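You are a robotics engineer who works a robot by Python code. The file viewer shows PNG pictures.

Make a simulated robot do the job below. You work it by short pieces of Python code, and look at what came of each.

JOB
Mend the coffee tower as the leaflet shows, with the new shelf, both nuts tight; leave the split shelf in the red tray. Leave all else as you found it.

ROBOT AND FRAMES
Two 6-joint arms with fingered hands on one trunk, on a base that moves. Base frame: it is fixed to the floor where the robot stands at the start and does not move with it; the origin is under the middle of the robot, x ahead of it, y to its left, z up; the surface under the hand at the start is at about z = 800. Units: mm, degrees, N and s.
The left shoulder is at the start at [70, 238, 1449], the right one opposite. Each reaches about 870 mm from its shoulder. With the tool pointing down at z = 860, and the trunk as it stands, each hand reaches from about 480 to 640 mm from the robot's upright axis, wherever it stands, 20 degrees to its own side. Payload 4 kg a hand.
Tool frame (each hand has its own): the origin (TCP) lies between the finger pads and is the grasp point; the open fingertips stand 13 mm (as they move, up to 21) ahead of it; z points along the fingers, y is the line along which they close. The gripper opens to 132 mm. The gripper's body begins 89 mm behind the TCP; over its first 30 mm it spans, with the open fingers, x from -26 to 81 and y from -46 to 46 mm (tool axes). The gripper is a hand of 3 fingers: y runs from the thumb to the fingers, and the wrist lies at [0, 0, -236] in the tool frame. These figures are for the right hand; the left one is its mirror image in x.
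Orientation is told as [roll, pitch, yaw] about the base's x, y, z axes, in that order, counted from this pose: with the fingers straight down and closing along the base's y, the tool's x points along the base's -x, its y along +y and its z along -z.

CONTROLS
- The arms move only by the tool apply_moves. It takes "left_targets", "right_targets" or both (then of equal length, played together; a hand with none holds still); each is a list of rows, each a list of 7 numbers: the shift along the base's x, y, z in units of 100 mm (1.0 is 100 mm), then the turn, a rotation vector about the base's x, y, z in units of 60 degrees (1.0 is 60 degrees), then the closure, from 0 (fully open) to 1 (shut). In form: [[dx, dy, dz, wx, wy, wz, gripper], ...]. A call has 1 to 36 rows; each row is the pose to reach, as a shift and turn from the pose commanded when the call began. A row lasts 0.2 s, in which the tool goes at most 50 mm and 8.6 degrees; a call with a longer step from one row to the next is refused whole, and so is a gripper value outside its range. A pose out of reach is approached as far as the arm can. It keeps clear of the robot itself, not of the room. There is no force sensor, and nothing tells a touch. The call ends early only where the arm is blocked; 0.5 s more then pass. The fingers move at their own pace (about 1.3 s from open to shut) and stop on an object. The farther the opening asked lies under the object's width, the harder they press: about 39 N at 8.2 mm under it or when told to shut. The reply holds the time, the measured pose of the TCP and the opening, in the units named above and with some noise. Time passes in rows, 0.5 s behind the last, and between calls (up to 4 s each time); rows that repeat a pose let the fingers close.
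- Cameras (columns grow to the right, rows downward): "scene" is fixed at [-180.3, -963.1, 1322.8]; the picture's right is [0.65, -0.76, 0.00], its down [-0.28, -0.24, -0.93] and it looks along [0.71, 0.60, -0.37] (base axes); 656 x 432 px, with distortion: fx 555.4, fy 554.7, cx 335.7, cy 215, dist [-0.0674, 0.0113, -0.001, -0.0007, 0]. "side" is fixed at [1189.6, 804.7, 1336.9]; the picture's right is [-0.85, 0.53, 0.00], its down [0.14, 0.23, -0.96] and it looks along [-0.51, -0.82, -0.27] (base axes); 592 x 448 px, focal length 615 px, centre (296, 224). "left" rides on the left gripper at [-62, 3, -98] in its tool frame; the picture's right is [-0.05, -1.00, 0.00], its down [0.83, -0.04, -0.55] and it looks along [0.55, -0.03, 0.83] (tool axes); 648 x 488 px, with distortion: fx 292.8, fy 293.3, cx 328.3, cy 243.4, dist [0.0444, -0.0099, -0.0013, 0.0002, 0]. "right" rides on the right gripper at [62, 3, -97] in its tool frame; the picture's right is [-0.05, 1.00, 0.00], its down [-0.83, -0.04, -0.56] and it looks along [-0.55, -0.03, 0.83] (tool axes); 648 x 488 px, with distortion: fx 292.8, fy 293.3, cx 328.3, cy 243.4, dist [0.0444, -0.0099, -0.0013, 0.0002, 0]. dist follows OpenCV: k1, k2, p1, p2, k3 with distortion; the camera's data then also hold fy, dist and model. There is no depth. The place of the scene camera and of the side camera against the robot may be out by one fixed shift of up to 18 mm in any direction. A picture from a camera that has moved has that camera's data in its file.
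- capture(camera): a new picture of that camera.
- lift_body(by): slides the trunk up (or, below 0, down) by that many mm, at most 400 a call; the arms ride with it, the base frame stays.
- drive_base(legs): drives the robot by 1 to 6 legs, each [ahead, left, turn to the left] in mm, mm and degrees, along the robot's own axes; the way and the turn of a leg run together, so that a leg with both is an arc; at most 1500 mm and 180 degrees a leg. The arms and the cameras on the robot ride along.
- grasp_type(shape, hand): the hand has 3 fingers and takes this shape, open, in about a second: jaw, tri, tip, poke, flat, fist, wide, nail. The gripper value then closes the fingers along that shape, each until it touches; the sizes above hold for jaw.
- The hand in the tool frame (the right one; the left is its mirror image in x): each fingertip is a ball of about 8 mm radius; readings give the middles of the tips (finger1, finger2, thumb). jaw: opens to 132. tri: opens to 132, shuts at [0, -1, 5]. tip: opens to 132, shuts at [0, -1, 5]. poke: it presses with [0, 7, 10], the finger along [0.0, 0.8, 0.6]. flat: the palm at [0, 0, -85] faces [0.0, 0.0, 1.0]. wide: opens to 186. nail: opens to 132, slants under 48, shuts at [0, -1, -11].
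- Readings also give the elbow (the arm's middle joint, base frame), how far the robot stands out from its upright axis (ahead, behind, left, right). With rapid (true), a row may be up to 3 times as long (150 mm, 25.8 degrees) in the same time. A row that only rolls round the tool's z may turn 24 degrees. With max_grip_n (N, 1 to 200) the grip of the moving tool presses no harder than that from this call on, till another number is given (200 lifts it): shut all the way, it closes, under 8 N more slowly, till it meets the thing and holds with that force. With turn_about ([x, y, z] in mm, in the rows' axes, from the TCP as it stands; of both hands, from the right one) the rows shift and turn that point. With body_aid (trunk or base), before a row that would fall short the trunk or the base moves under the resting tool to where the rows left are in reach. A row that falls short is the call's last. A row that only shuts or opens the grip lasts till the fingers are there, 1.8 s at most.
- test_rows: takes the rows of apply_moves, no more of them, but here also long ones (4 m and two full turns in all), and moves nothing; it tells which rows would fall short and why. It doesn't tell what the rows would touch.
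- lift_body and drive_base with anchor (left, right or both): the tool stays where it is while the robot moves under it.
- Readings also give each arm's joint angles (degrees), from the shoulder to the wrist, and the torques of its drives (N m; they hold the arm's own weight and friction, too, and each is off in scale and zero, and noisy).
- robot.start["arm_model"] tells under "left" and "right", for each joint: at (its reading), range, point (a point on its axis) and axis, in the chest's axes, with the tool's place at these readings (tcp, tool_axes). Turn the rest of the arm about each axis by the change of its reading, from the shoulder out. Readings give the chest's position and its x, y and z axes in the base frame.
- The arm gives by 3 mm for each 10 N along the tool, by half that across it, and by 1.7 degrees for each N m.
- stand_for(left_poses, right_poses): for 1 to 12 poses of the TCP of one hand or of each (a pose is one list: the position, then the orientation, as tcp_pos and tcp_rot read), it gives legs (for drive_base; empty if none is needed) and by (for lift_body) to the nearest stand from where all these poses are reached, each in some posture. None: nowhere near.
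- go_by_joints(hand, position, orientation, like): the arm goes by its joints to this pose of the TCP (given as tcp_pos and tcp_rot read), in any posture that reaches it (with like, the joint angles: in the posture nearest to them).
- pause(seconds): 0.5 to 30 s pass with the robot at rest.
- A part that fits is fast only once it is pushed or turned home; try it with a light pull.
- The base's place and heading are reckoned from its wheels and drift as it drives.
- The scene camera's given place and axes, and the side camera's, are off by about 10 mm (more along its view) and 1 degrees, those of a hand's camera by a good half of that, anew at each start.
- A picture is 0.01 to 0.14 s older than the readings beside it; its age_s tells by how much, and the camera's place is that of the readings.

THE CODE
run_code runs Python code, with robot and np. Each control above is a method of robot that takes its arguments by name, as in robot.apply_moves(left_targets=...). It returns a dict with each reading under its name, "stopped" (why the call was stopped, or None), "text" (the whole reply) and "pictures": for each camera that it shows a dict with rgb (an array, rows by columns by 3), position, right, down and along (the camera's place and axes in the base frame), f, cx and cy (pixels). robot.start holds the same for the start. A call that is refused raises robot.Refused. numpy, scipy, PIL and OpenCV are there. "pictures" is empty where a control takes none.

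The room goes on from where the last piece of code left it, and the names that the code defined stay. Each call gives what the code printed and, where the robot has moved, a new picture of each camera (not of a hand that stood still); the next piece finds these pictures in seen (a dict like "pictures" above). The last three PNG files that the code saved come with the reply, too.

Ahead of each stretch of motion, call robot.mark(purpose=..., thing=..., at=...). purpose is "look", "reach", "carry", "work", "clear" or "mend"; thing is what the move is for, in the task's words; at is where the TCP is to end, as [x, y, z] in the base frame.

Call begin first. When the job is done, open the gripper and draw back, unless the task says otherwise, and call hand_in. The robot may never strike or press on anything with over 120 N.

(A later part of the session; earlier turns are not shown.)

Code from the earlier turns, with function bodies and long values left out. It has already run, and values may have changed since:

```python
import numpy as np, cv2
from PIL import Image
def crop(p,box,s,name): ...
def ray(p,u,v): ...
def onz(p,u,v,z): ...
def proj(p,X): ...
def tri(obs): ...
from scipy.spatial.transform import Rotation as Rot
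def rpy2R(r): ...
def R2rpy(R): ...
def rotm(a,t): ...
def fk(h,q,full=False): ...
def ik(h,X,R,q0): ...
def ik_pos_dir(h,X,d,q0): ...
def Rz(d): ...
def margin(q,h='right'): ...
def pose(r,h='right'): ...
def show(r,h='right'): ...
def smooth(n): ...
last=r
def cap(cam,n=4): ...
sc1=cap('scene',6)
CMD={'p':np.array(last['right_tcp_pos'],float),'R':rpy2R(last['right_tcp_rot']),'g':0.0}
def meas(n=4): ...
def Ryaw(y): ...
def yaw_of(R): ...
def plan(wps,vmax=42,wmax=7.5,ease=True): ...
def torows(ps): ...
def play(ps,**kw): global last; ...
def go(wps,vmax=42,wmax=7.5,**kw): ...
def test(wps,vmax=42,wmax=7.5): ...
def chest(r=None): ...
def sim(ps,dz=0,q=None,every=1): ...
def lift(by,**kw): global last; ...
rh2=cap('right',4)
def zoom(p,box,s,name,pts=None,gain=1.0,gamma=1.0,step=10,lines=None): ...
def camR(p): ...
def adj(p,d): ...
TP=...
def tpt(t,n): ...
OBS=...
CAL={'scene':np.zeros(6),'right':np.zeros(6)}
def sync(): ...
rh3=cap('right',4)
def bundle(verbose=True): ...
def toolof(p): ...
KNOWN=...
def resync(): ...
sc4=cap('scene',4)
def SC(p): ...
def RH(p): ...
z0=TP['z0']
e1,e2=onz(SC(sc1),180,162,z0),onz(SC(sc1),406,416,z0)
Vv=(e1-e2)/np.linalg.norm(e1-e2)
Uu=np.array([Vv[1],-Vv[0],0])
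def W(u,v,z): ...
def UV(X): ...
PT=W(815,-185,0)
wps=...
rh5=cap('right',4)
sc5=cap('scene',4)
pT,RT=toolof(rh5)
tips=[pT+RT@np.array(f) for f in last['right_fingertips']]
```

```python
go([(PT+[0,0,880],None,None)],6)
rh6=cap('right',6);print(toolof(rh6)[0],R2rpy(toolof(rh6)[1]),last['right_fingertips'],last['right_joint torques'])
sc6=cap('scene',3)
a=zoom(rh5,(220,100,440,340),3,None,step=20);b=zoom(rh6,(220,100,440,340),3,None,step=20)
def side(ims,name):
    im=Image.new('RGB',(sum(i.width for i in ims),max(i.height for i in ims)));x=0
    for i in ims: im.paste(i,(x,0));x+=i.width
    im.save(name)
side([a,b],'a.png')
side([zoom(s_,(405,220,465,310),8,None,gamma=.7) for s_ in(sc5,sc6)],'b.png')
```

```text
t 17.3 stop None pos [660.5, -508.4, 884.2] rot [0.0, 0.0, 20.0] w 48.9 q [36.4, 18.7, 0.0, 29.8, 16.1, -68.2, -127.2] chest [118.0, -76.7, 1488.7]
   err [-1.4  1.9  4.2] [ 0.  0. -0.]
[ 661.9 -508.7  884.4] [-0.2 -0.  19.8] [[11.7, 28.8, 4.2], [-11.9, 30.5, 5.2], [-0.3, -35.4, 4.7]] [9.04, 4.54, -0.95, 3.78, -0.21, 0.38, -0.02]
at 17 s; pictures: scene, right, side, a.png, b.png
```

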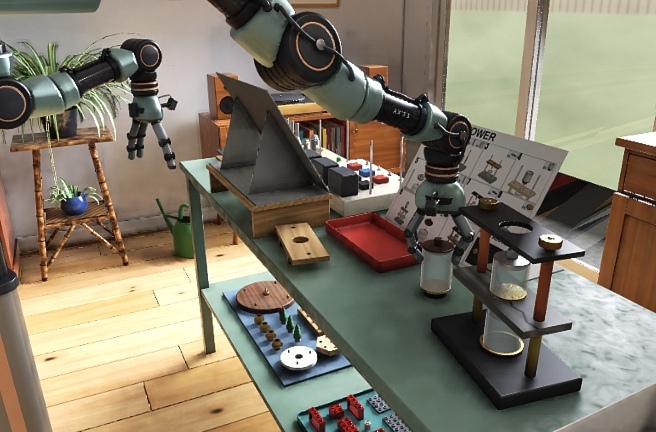

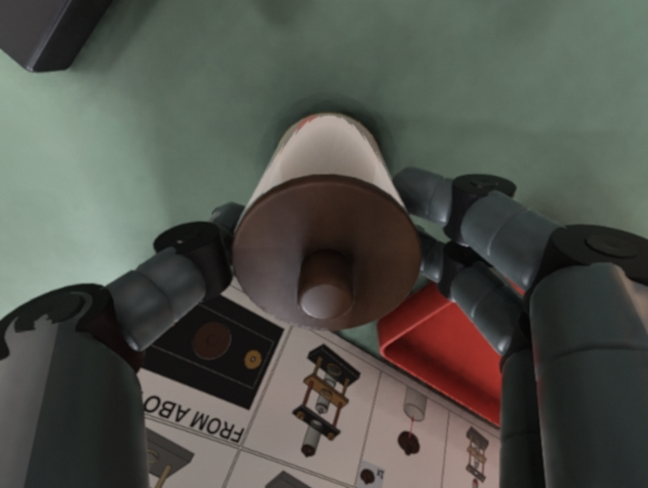

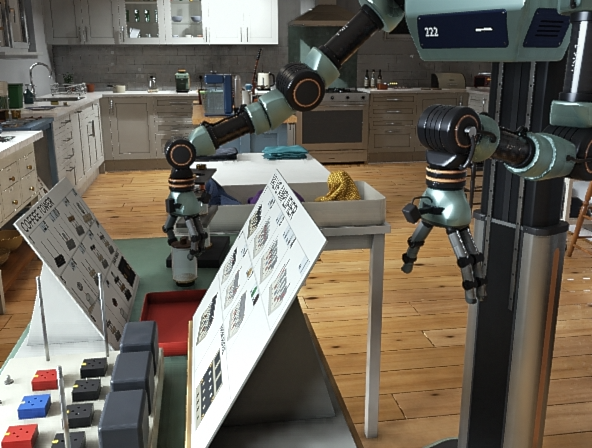

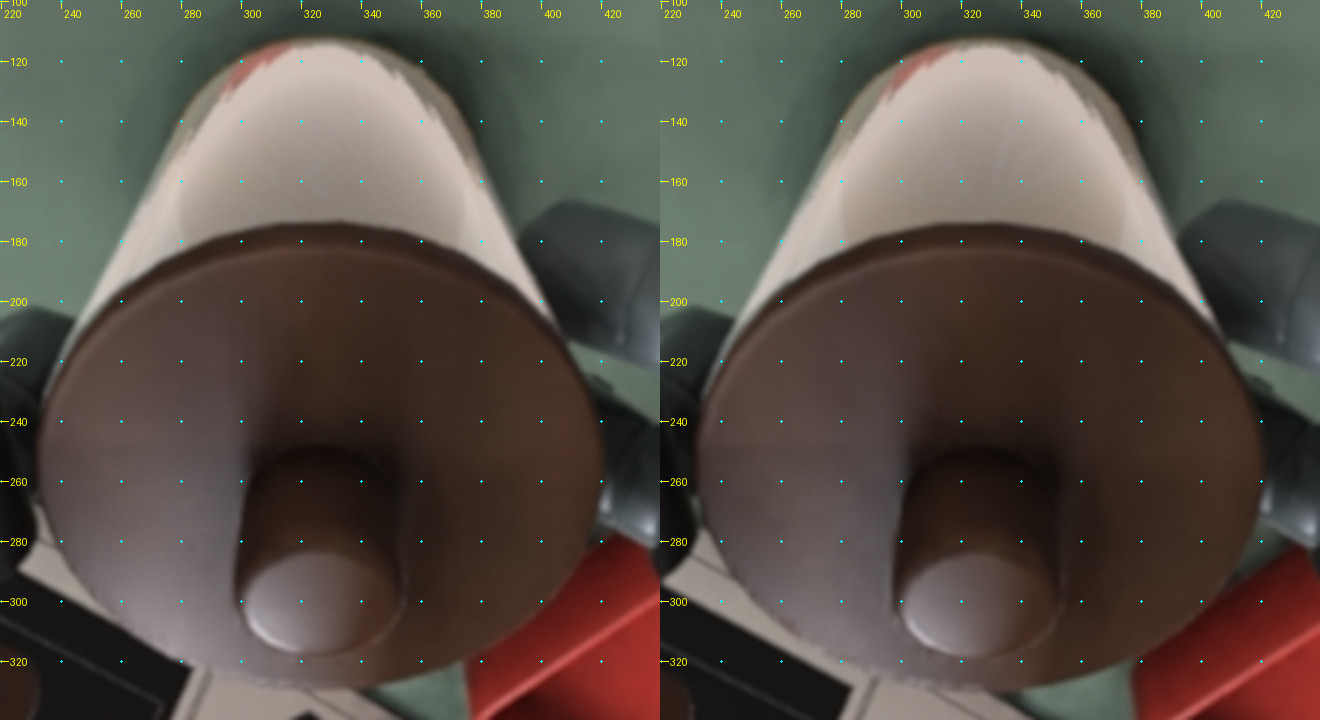

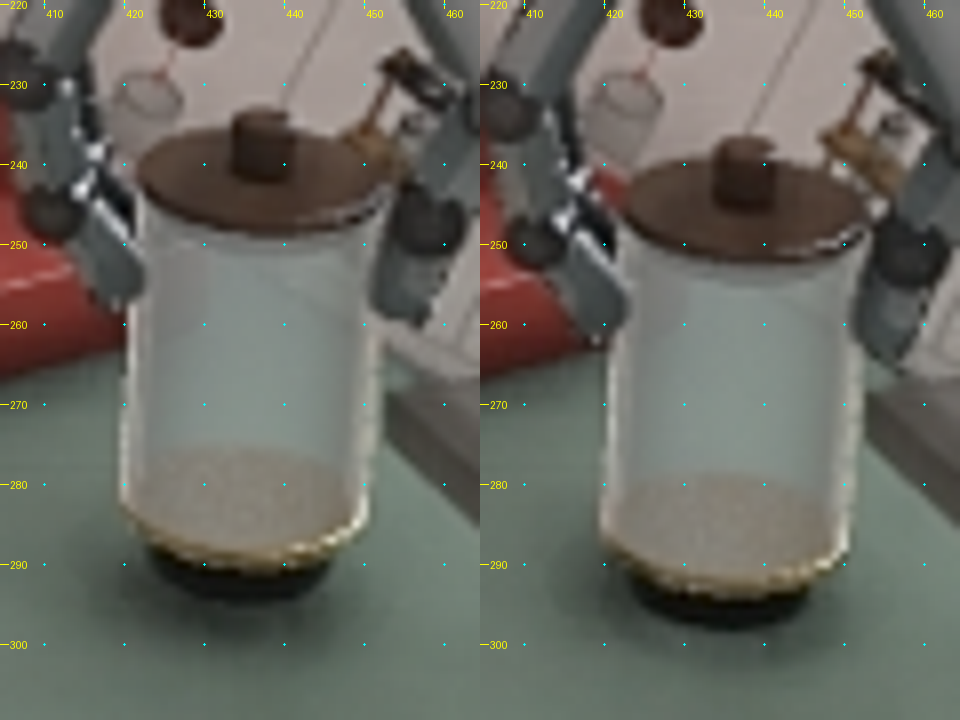

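```python
TANK_PARK=toolof(rh6)
robot.mark(purpose='clear',thing='water tank',at=[650,-520,990])
p0=PT+[0,0,883.5]
ps=[(p0,CMD['R'],0.35),(p0,CMD['R'],0.35)]
play(ps)
go([(PT+[0,0,945],Ryaw(14),0.35),((645,-522,1000),Ryaw(-2),0.35)],40)
rh7=cap('right',5);sc7=cap('scene',4)
Image.fromarray(rh7['rgb'][::-1,::-1]).crop((80,0,560,330)).resize((1440,990),Image.LANCZOS).save('a.png')
```

```text
t 18.7 stop None pos [661.9, -509.7, 884.6] rot [0.0, 0.0, 20.0] w 83.4 q [36.3, 18.8, 0.0, 30.2, 16.1, -68.6, -127.1] chest [118.4, -77.0, 1489.4]
   err [0.  0.6 1.1] [ 0.  0. -0.]
t 20.7 stop None pos [642.9, -520.4, 1000.3] rot [-0.3, -0.1, -1.8] w 83.5 q [23.9, 26.4, 0.0, 68.9, 23.9, -94.4, -97.3] chest [118.0, -77.2, 1489.4]
   err [-2.1  1.6  0.3] [-0.3 -0.1  0.2]
at 21 s; pictures: scene, right, side, a.png
```

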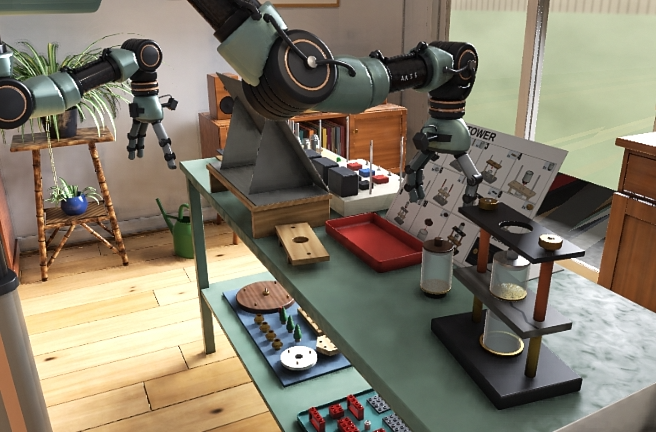

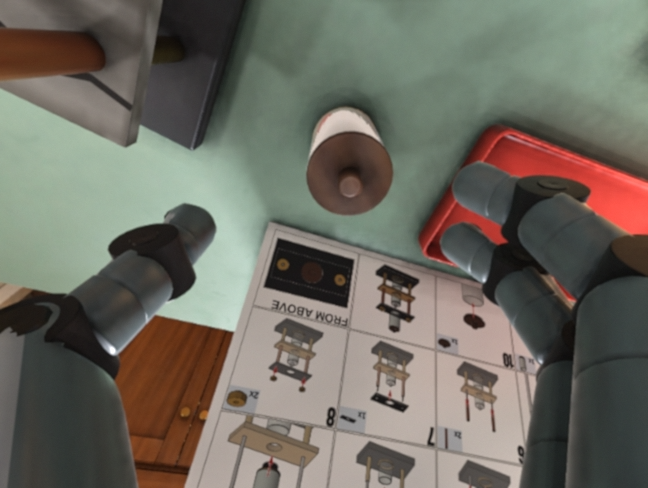

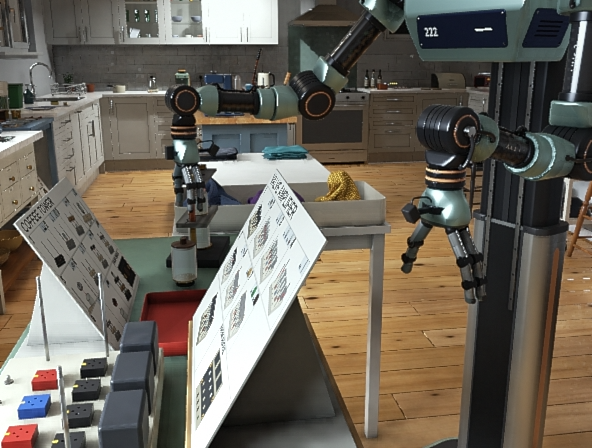

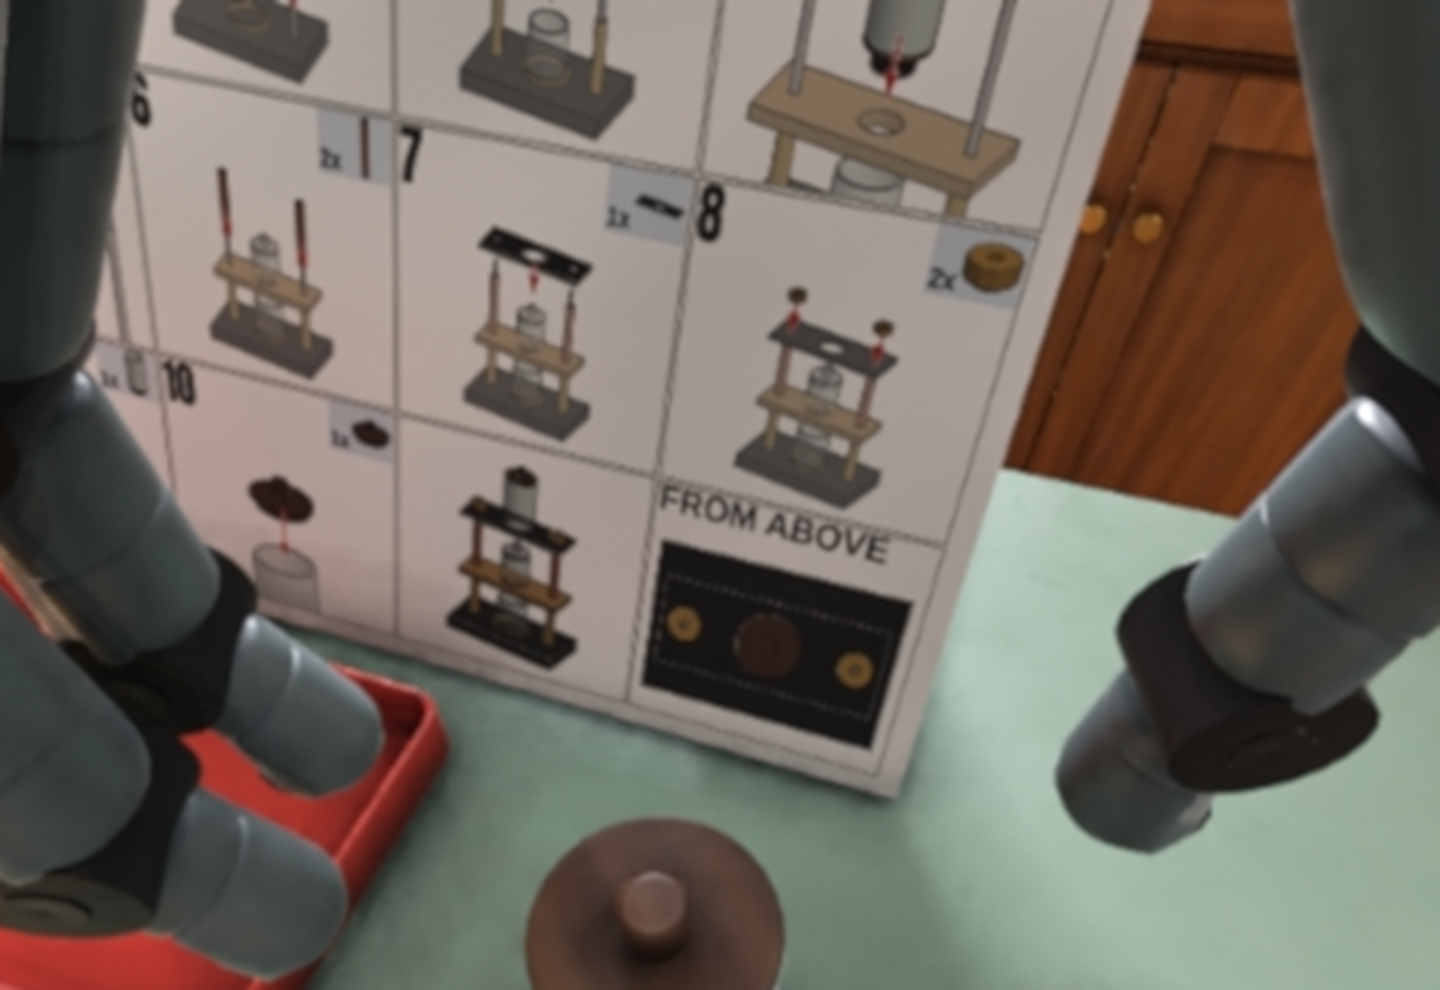

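```python
CMD['p'],CMD['R']=toolof(rh7)
NL=tpt(TP,'nutL');NR=tpt(TP,'nutR');print(NL,NR)
robot.mark(purpose='reach',thing='far nut',at=[float(NL[0]),float(NL[1]),1042])
go([((635,-535,1066),Ryaw(-35),0.45),((NL[0],NL[1],1066),Ryaw(-95),0.56)],35,8.3)
rh8=cap('right',5);sc8=cap('scene',4);print(toolof(rh8)[0],R2rpy(toolof(rh8)[1]),last['right_fingertips'])
allp=[k+tb+e+f for k in'bmt' for tb in'^_' for e in'LR' for f in'FB']+['nutL','nutR']
zoom(rh8,(130,40,530,440),3,'a.png',gamma=.7,step=20,pts=proj(RH(rh8),[tpt(TP,k) for k in allp]))
zoom(rh7,(0,0,260,170),5,'b.png',gamma=.7,pts=proj(RH(rh7),[tpt(TP,k) for k in allp]))
```

```text
[ 584.9 -635.3 1041.3] [ 497.  -762.7 1041.3]
t 23.8 stop None pos [584.5, -638.0, 1064.1] rot [0.1, -0.1, -94.9] w 57.3 q [16.4, 48.0, 0.0, 74.2, 45.6, -95.3, -6.6] chest [118.6, -78.1, 1489.5]
   err [-0.4 -2.7 -1.9] [-0.1 -0.1  0.1]
[ 585.4 -635.8 1064.9] [  0.1   0.2 -95.1] [[11.5, 37.1, 4.7], [-12.0, 36.9, 4.7], [0.0, -38.2, 4.3]]
at 24 s; pictures: scene, right, side, a.png, b.png
```

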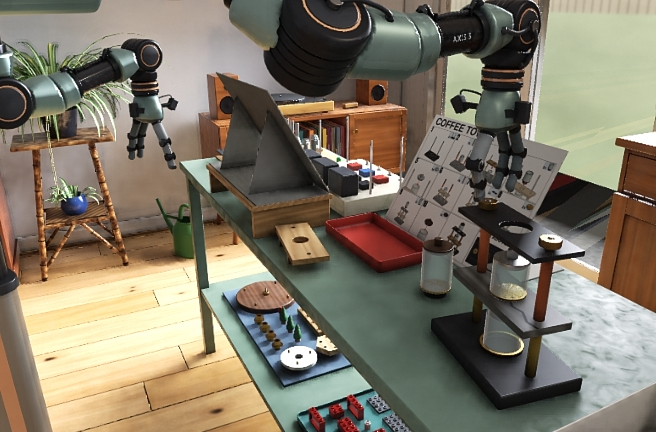

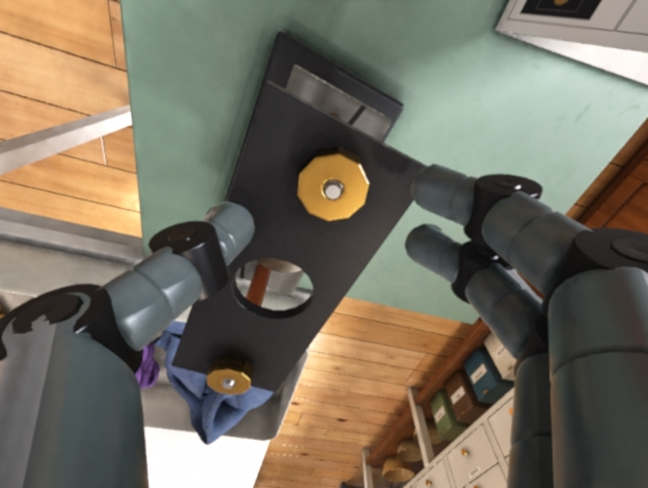

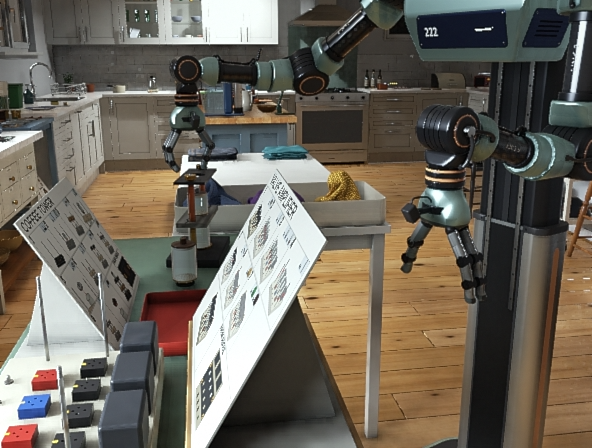

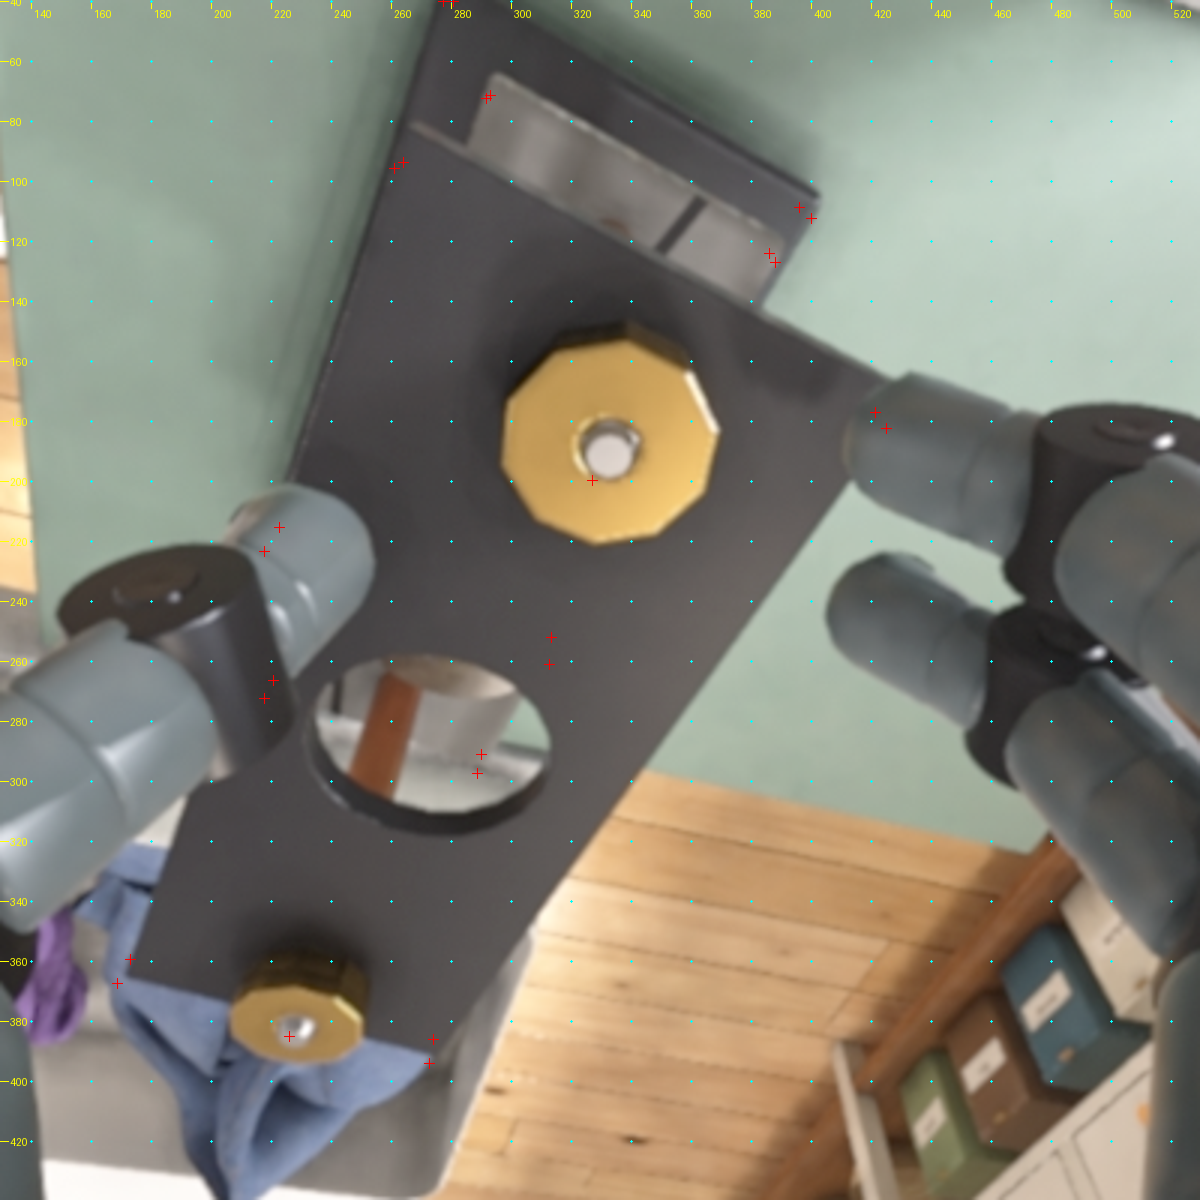

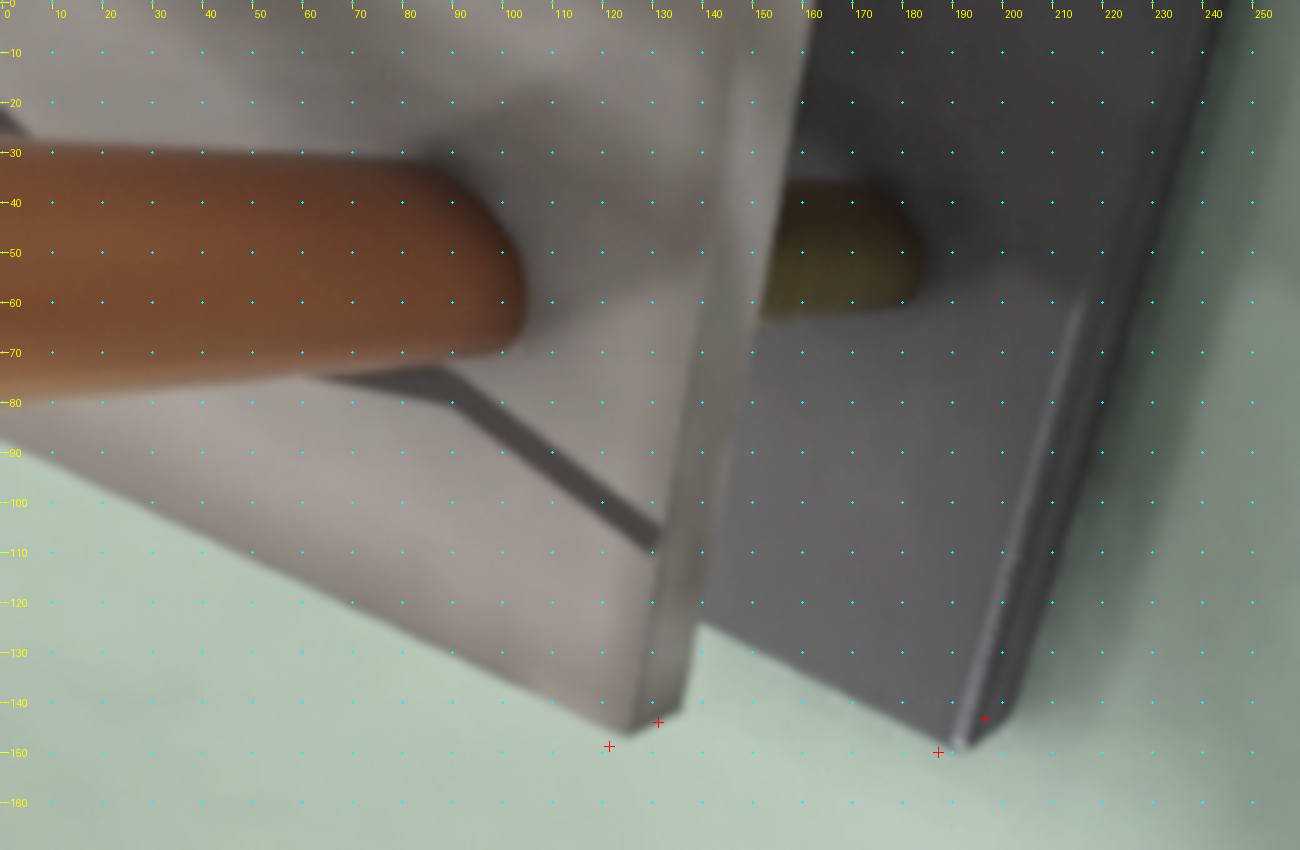

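```python
OBS.append(('right',rh7,.6,{'m^LB':(125.3,147),'m_LB':(136,141.7),'b^LB':(191.5,150.3),'b_LB':(202,143)}))
OBS.append(('right',rh8,.5,{'nutL':(332.7,186.5),'nutR':(228.3,381.3),'t^LF':(266,81.5),'t^RF':(171.5,364),'t^RB':(275,391.5),'m^LF':(294,63.8),'m^LB':(392,121),'b^LB':(403.5,106)}))
pT,RT=toolof(rh5);tp5=[pT+RT@np.array(f) for f in [[11.7, 28.8, 4.2],[-0.3, -35.4, 4.7]]]
KNOWN.append(('scene',sc5,tp5+[pT+RT@np.array([0,-1.5,-33.3])],[(417.5,253.3),(454.5,255.3),(437.3,234.3)],1.0))
KNOWN[0]=KNOWN[0][:4]+(3.0,)
bundle()
CMD['p'],CMD['R']=toolof(rh8)
def roll_ps(deg,g=None,dz=0,step=23.5,about=None,p0=None,R_0=None):
    p0=CMD['p'] if p0 is None else p0;R_0=CMD['R'] if R_0 is None else R_0;g=CMD['g'] if g is None else g
    n=int(np.ceil(abs(deg)/step));out=[]
    for i in range(1,n+1):
        s=i/n;Rr=Rot.from_rotvec(-R_0[:,2]*np.radians(deg*s)).as_matrix()
        p=p0 if about is None else about+Rr@(p0-about)
        out.append((p+[0,0,dz*s],Rr@R_0,g))
    return out
NL=tpt(TP,'nutL');print(NL,CMD['p'])
for dz in (0,2):
    try: print(robot.test_rows(right_targets=torows(roll_ps(-160,dz=dz)))['text'])
    except Exception as e: print(e)
```

```text
scene 0 rms 0.37 e [-0.0, -0.0, 0.0, 0.0, -0.0, -0.0] {}
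right 1 rms 0.53 e [-0.46, -0.33, 0.27, -0.01, -0.01, -0.04] {'b^RF': [-0.7, -1.2], 'b_RF': [0.2, 1.2], 'b_RB': [-0.7, 1.5]}
right 2 rms 0.58 e [-0.26, 0.41, 0.11, -0.01, -0.04, 0.1] {'b^RF': [0.6, -1.0], 'b_RF': [-1.1, 0.2], 'm^RF': [1.3, 1.2]}
right 3 rms 0.42 e [1.01, -0.99, -0.68, -0.16, -0.19, 0.21] {}
right 4 rms 0.58 e [0.19, 0.36, -0.08, -0.02, 0.04, -0.0] {'newRB': [1.5, 0.9]}
right 5 rms 0.44 e [0.09, 0.03, 0.21, 0.03, -0.01, -0.01] {}
right 6 rms 0.37 e [-0.26, 0.22, 0.31, 0.0, -0.05, 0.02] {}
known right [[6.1, -4.9], [4.2, -0.0], [-4.1, -1.7]]
known scene [[1.6, 1.8], [0.1, 0.7]]
known scene [[0.9, -0.5], [-0.8, -0.3], [-0.5, -0.3]]
{'cx': (543.2, 0.4), 'cy': (-697.0, 0.4), 'psi': (55.7, 0.1), 'z0': (800.2, 1.2), 'Lb': (217.1, 0.7), 'Wb': (135.8, 0.5), 'hb': (22.4, 0.6), 'Lm': (200.3, 0.6), 'Wm': (79.9, 0.4), 'zm': (916.6, 0.9), 'tm': (10.6, 0.4), 'Lt': (199.4, 0.6), 'Wt': (79.5, 0.3), 'zt': (1025.0, 0.8), 'tt': (6.6, 0.3), 's': (78.3, 0.3), 'zn': (1039.4, 0.8), 'zk': (1127.4, 0.8), 'nx': (643.2, 1.7), 'ny': (-180.2, 2.2), 'npsi': (55.9, 0.3), 'nz': (832.2, 1.6), 'ox': (-0.1, 0.2), 'oy': (-0.2, 0.2), 'ox2': (-0.2, 0.2), 'oy2': (-0.1, 0.2)}
{'scene': [-9.28, 1.19, -6.81, 0.81, 1.05, 0.65], 'right': [0.15, 3.83, 11.43, 0.11, -0.19, -0.34]} [2.84, 2.51, 2.3, 0.14, 0.17, 0.13, 0.46, 0.54, 0.82, 0.08, 0.11, 0.13]
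[ 587.3 -632.3 1039.4] [ 585.4 -635.8 1064.9]
every row is in reach
right fingertips at the last pose, as now bent (base frame): [[552.0, -658.0, 1060.0], [546.0, -634.0, 1061.0], [622.0, -627.0, 1061.0]]
every row is in reach
right fingertips at the last pose, as now bent (base frame): [[552.0, -658.0, 1062.0], [546.0, -634.0, 1063.0], [622.0, -627.0, 1063.0]]
at 24 s; pictures: scene, side
```

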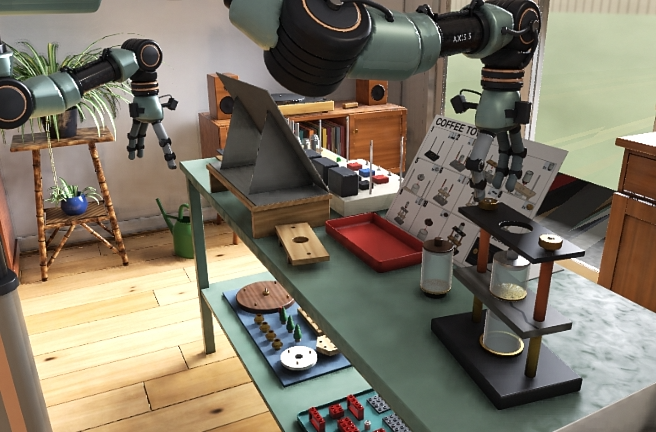

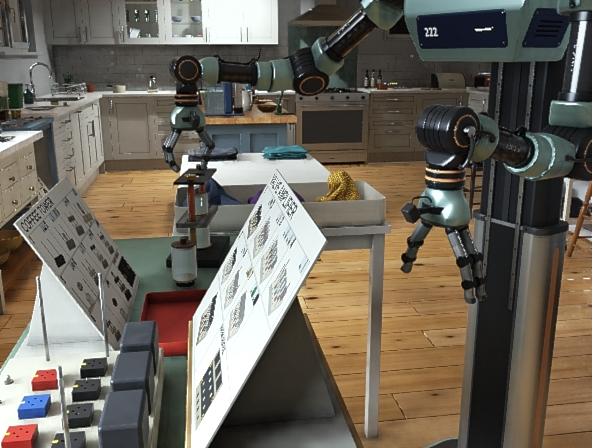

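```python
def roll_to(deg,p1,g=None,step=23.5):
    ps=roll_ps(deg,step=step);n=len(ps);g=CMD['g'] if g is None else g
    return [(CMD['p']+(np.array(p1)-CMD['p'])*(i+1)/n,R,CMD['g']+(g-CMD['g'])*(i+1)/n) for i,(p,R,_) in enumerate(ps)]
try:
    play(roll_to(-166,[NL[0],NL[1],1052]))
except robot.Refused as e:
    print('refused',e);play(roll_ps(-166))
rh9=cap('right',6);sc9=cap('scene',4);print(toolof(rh9)[0],R2rpy(toolof(rh9)[1]),last['right_fingertips'])
zoom(rh9,(130,40,530,440),3,'a.png',gamma=.7,step=20,pts=proj(RH(rh9),[tpt(TP,k) for k in allp]))
```

```text
t 25.8 stop None pos [585.9, -633.4, 1052.3] rot [0.1, -0.7, 98.5] w 57.4 q [17.5, 46.2, 0.0, 71.8, 44.3, -94.8, 158.6] chest [118.8, -77.9, 1489.5]
   err [-1.4 -1.1  0.3] [ 0.5  0.3 -0.4]
[ 588.1 -634.2 1053.4] [-0.1 -0.5 98.3] [[11.5, 37.1, 4.7], [-12.0, 36.9, 4.7], [0.0, -38.2, 4.3]]
at 26 s; pictures: scene, right, side, a.png
```

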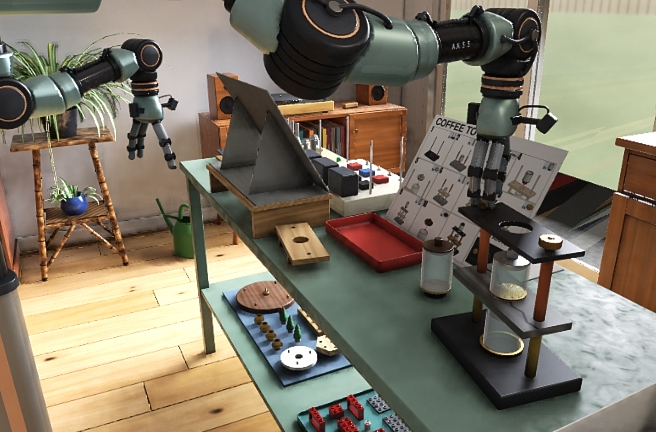

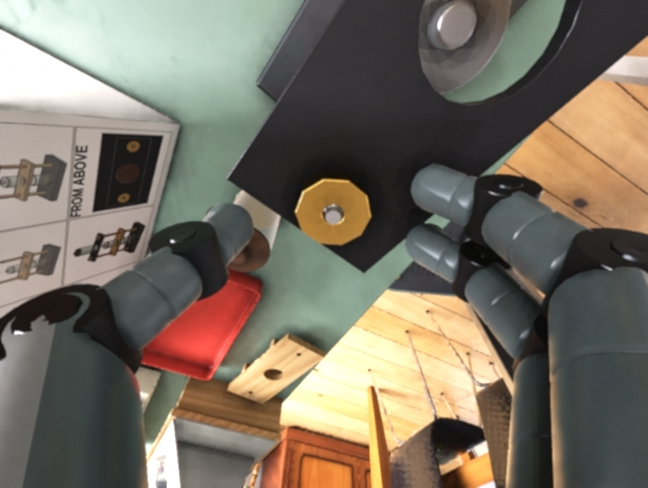

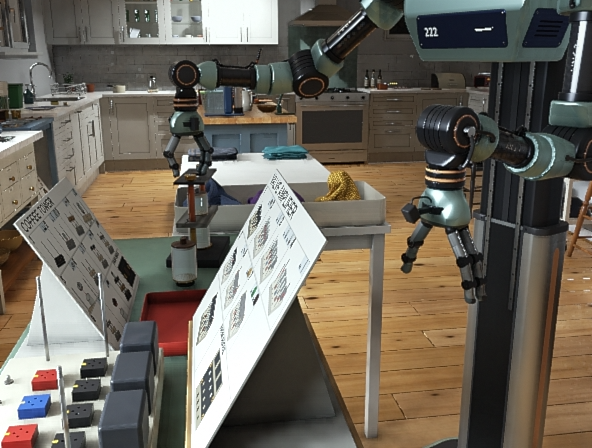

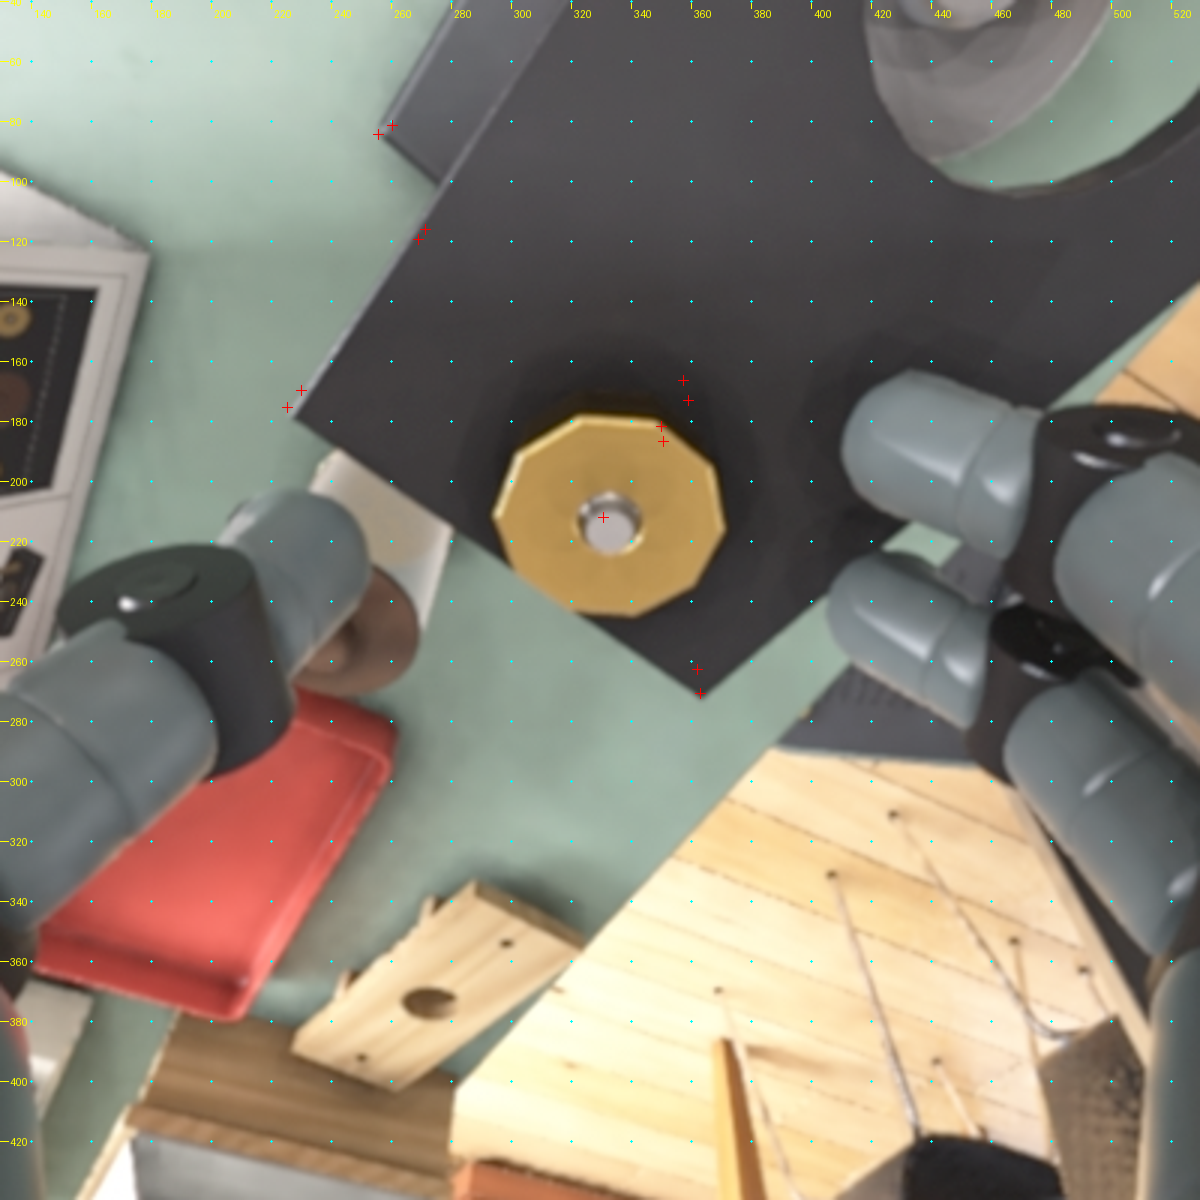

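```python
OBS.append(('right',rh9,.6,{'nutL':(332.7,212.7),'t^LB':(227,178.3),'t^LF':(363.3,272.3),'b^LB':(256.5,84),'newR':(298.5,354),'newL':(250,392.3),'newC':(272.5,373.5),'newLB':(226.5,389.3),'newLF':(261.5,403.3),'newRF':(324,355.7)}))
bundle()
xs=np.array([toolof(robot.capture(camera='right')['pictures']['right'])[0] for _ in range(12)]);print(xs.mean(0),xs.std(0).round(2).tolist())
NL=tpt(TP,'nutL');NR=tpt(TP,'nutR')
pT,RT=toolof(rh9);nut_seen=onz(RH(rh9),332.7,212.7,NL[2]);print('nut',NL,nut_seen,'in tool',RT.T@(nut_seen-pT),'CMD',CMD['p'],R2rpy(CMD['R']))
```

```text
scene 0 rms 0.36 e [-0.0, -0.0, 0.0, 0.0, -0.0, -0.0] {}
right 1 rms 0.56 e [-0.3, -0.38, 0.12, -0.0, -0.04, -0.01] {'b^RF': [-0.7, -1.4], 'b_RB': [-0.7, 1.5], 't^RF': [-1.0, -0.0], 'newRF': [-1.1, 0.3]}
right 2 rms 0.57 e [-0.3, 0.52, 0.27, 0.01, -0.02, 0.1] {'b^RF': [0.7, -1.1], 'b_RF': [-1.1, 0.1], 'm^RF': [1.2, 1.2]}
right 3 rms 0.41 e [0.42, -0.56, -0.46, -0.1, -0.12, 0.17] {}
right 4 rms 0.66 e [0.35, 0.45, 0.02, -0.03, -0.01, 0.02] {'newRB': [1.5, 1.2], 'newLF': [-1.1, -0.6]}
right 5 rms 0.48 e [0.09, -0.09, 0.2, 0.05, -0.01, -0.0] {}
right 6 rms 0.43 e [-0.32, 0.38, 0.31, -0.0, -0.04, -0.0] {'nutL': [0.3, 1.1]}
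right 7 rms 0.38 e [-0.47, -0.36, -0.11, 0.0, 0.17, -0.1] {}
known right [[6.2, -4.2], [4.3, 0.4], [-3.5, -1.4]]
known scene [[1.4, 1.9], [0.1, 0.8]]
known scene [[1.1, -0.5], [-0.6, -0.2], [-0.3, -0.2]]
{'cx': (542.9, 0.3), 'cy': (-697.2, 0.3), 'psi': (55.7, 0.1), 'z0': (800.6, 1.2), 'Lb': (216.8, 0.6), 'Wb': (135.8, 0.5), 'hb': (22.3, 0.6), 'Lm': (200.4, 0.6), 'Wm': (79.8, 0.4), 'zm': (916.9, 0.9), 'tm': (10.6, 0.4), 'Lt': (199.9, 0.5), 'Wt': (79.2, 0.3), 'zt': (1025.4, 0.8), 'tt': (6.6, 0.3), 's': (78.2, 0.3), 'zn': (1039.5, 0.8), 'zk': (1127.7, 0.8), 'nx': (644.9, 1.5), 'ny': (-177.1, 1.9), 'npsi': (55.9, 0.2), 'nz': (830.8, 1.4), 'ox': (-0.1, 0.2), 'oy': (-0.2, 0.2), 'ox2': (-0.0, 0.2), 'oy2': (-0.2, 0.1)}
{'scene': [-7.5, 1.41, -7.48, 0.82, 0.92, 0.62], 'right': [0.04, 3.54, 11.24, 0.04, -0.2, -0.37]} [2.71, 2.47, 2.25, 0.13, 0.16, 0.13, 0.4, 0.51, 0.78, 0.07, 0.1, 0.12]
[ 588.1 -634.2 1053.4] [0.0, 0.0, 0.0]
nut [ 587.  -632.5 1039.5] [ 586.6 -632.3 1039.5] in tool [-2.   1.2 13.9] CMD [ 587.3 -632.3 1052. ] [-0.1 -0.2 98.9]
at 26 s; pictures: none, as the robot has not moved
```

```python
d=nut_seen-pT;d[2]=0
g1=CMD['p']+d;g1[2]=1040.3
Rg=Ryaw(yaw_of(CMD['R']))
robot.mark(purpose='reach',thing='far nut',at=g1.round(1).tolist())
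play([((CMD['p']+g1)/2,Rg,0.62),(g1,Rg,0.66),(g1,Rg,1.0)],max_grip_n=20)
print(last['right_fingertips'])
rhA=cap('right',3);scA=cap('scene',4)
robot.mark(purpose='work',thing='far nut, unscrewing',at=g1.round(1).tolist())
play(roll_ps(47,step=16))
print(last['right_fingertips'],last['right_joint torques'])
rhB=cap('right',3);scB=cap('scene',4)
side([zoom(p_,(240,150,430,310),4,None,step=20) for p_ in(rhA,rhB)],'a.png')
side([zoom(p_,(420,150,600,420),4,None,step=20,gamma=.7) for p_ in(scA,scB)],'b.png')
def shift(a,b,box):
    f=lambda p:cv2.cvtColor(p['rgb'],cv2.COLOR_RGB2GRAY)[box[1]:box[3],box[0]:box[2]].astype(np.float32)
    w=np.eye(2,3,dtype=np.float32)
    try: cc,w=cv2.findTransformECC(f(a),f(b),w,cv2.MOTION_TRANSLATION,(3,100,1e-6),None,3)
    except Exception: return None
    return w[:,2].round(2).tolist()
def tower_moved(s_): print('base corners shift px',[shift(sc1,s_,b) for b in[(485,380,520,420),(565,365,595,400),(420,308,450,340)]])
tower_moved(scB)
```

```text
t 27.8 stop None pos [584.8, -632.9, 1041.8] rot [0.6, -0.5, 98.9] w 19.2 q [17.2, 45.2, 0.0, 70.8, 42.9, -93.9, 157.9] chest [118.7, -77.6, 1489.5]
   err [-1.  -2.5  1.5] [0.4 0.7 0.1]
[[11.8, 16.8, 4.8], [-11.5, 15.6, 6.4], [0.2, -21.9, 4.8]]
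t 28.9 stop None pos [585.0, -632.1, 1040.5] rot [0.4, -0.5, 145.9] w 20.2 q [17.1, 45.0, 0.0, 71.1, 42.3, -93.9, 110.9] chest [118.8, -76.1, 1490.3]
   err [-0.8 -1.7  0.2] [-0.1  0.6  0. ]
[[12.6, 16.4, 4.5], [-12.6, 16.0, 5.2], [0.3, -20.3, 3.4]] [4.96, 12.39, -1.42, 3.07, 0.09, -0.37, 0.03]
base corners shift px [[0.05999999865889549, -0.05999999865889549], [-0.009999999776482582, -0.0], [0.1899999976158142, -0.03999999910593033]]
at 29 s; pictures: scene, right, side, a.png, b.png
```

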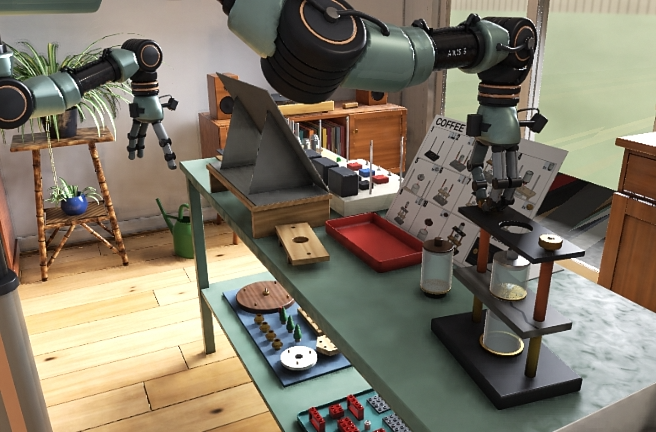

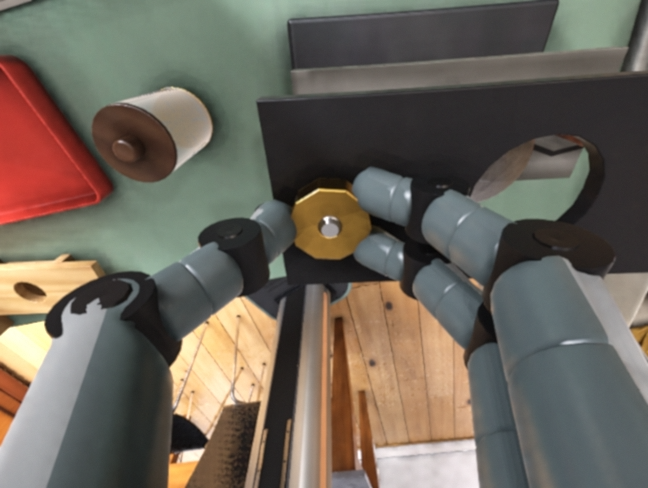

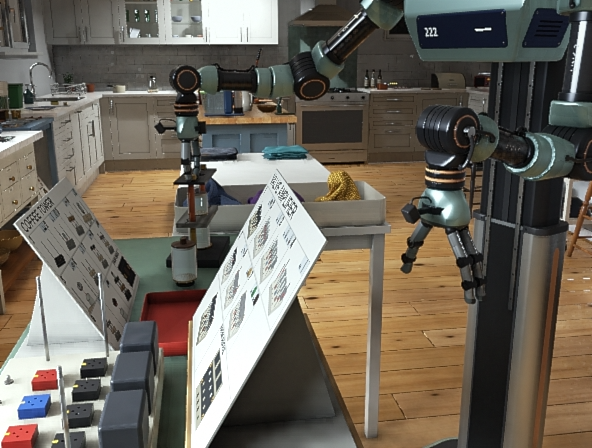

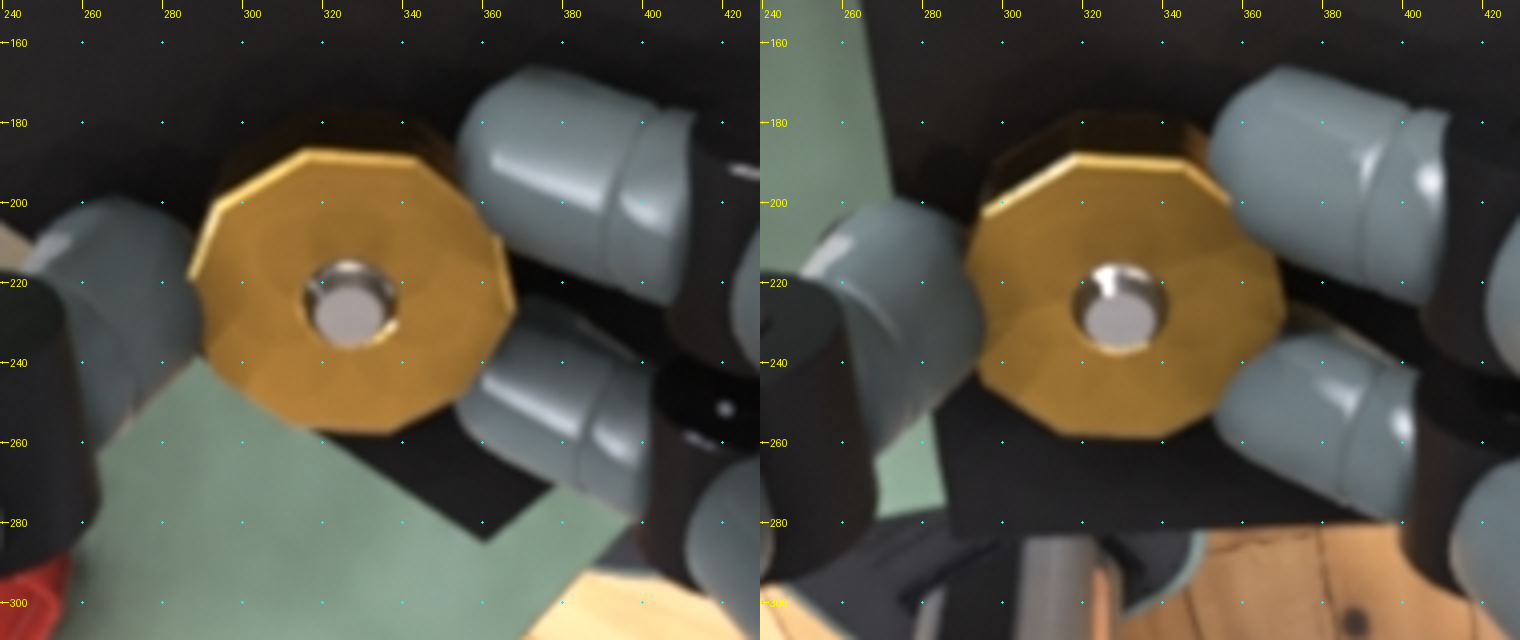

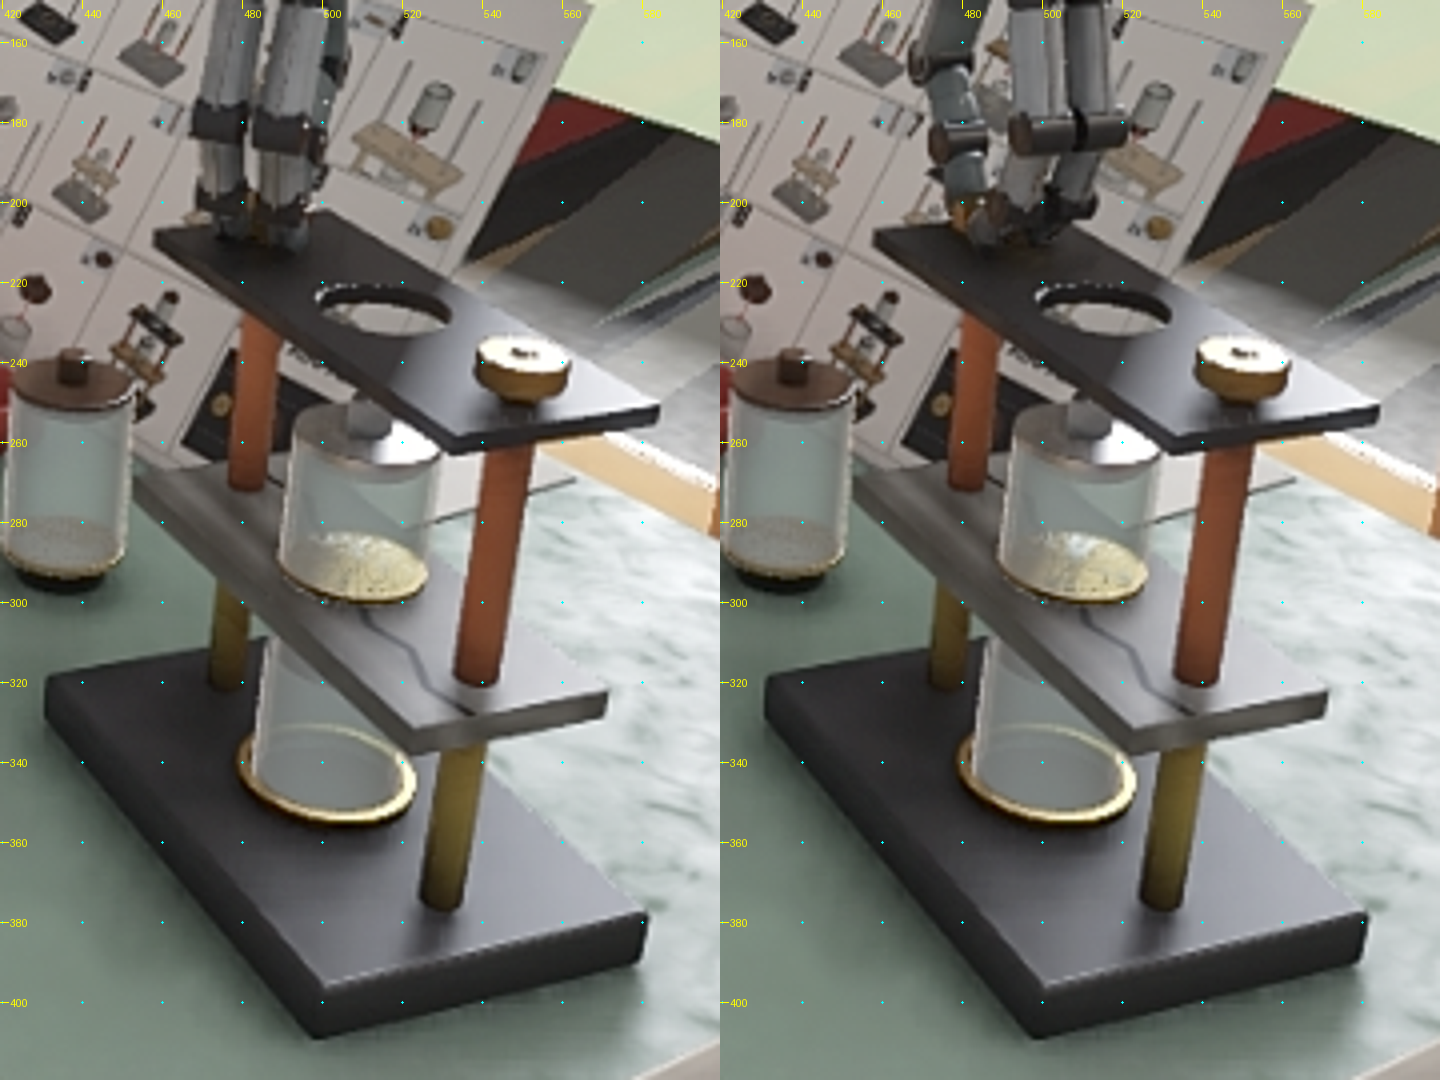

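```python
play(roll_ps(277,dz=1.5))
print(last['right_fingertips'],last['right_joint torques'])
rhC=cap('right',3);scC=cap('scene',4);print(toolof(rhC)[0],toolof(rhB)[0],toolof(rhA)[0])
side([zoom(p_,(270,170,390,280),6,None,step=20) for p_ in(rhA,rhC)],'a.png')
side([zoom(p_,(460,170,520,230),10,None,step=10,gamma=.6) for p_ in(sc4,scC)],'b.png')
tower_moved(scC)
```

```text
t 31.8 stop None pos [585.6, -632.4, 1041.8] rot [0.5, -0.4, 63.1] w 19.3 q [17.0, 45.4, 0.0, 71.2, 43.5, -93.7, -166.3] chest [118.9, -76.6, 1490.3]
   err [-0.2 -2.   0. ] [0.6 0.3 0.2]
[[12.6, 16.4, 4.5], [-12.6, 16.0, 5.2], [0.3, -20.3, 3.4]] [6.32, 12.58, -1.23, 3.71, 0.47, -0.23, 0.04]
[ 586.2 -632.4 1042.6] [ 586.5 -633.6 1041.1] [ 585.9 -632.9 1041.7]
base corners shift px [[0.03999999910593033, -0.05000000074505806], [-0.019999999552965164, -0.009999999776482582], [0.18000000715255737, -0.05000000074505806]]
at 32 s; pictures: scene, right, side, a.png, b.png
```

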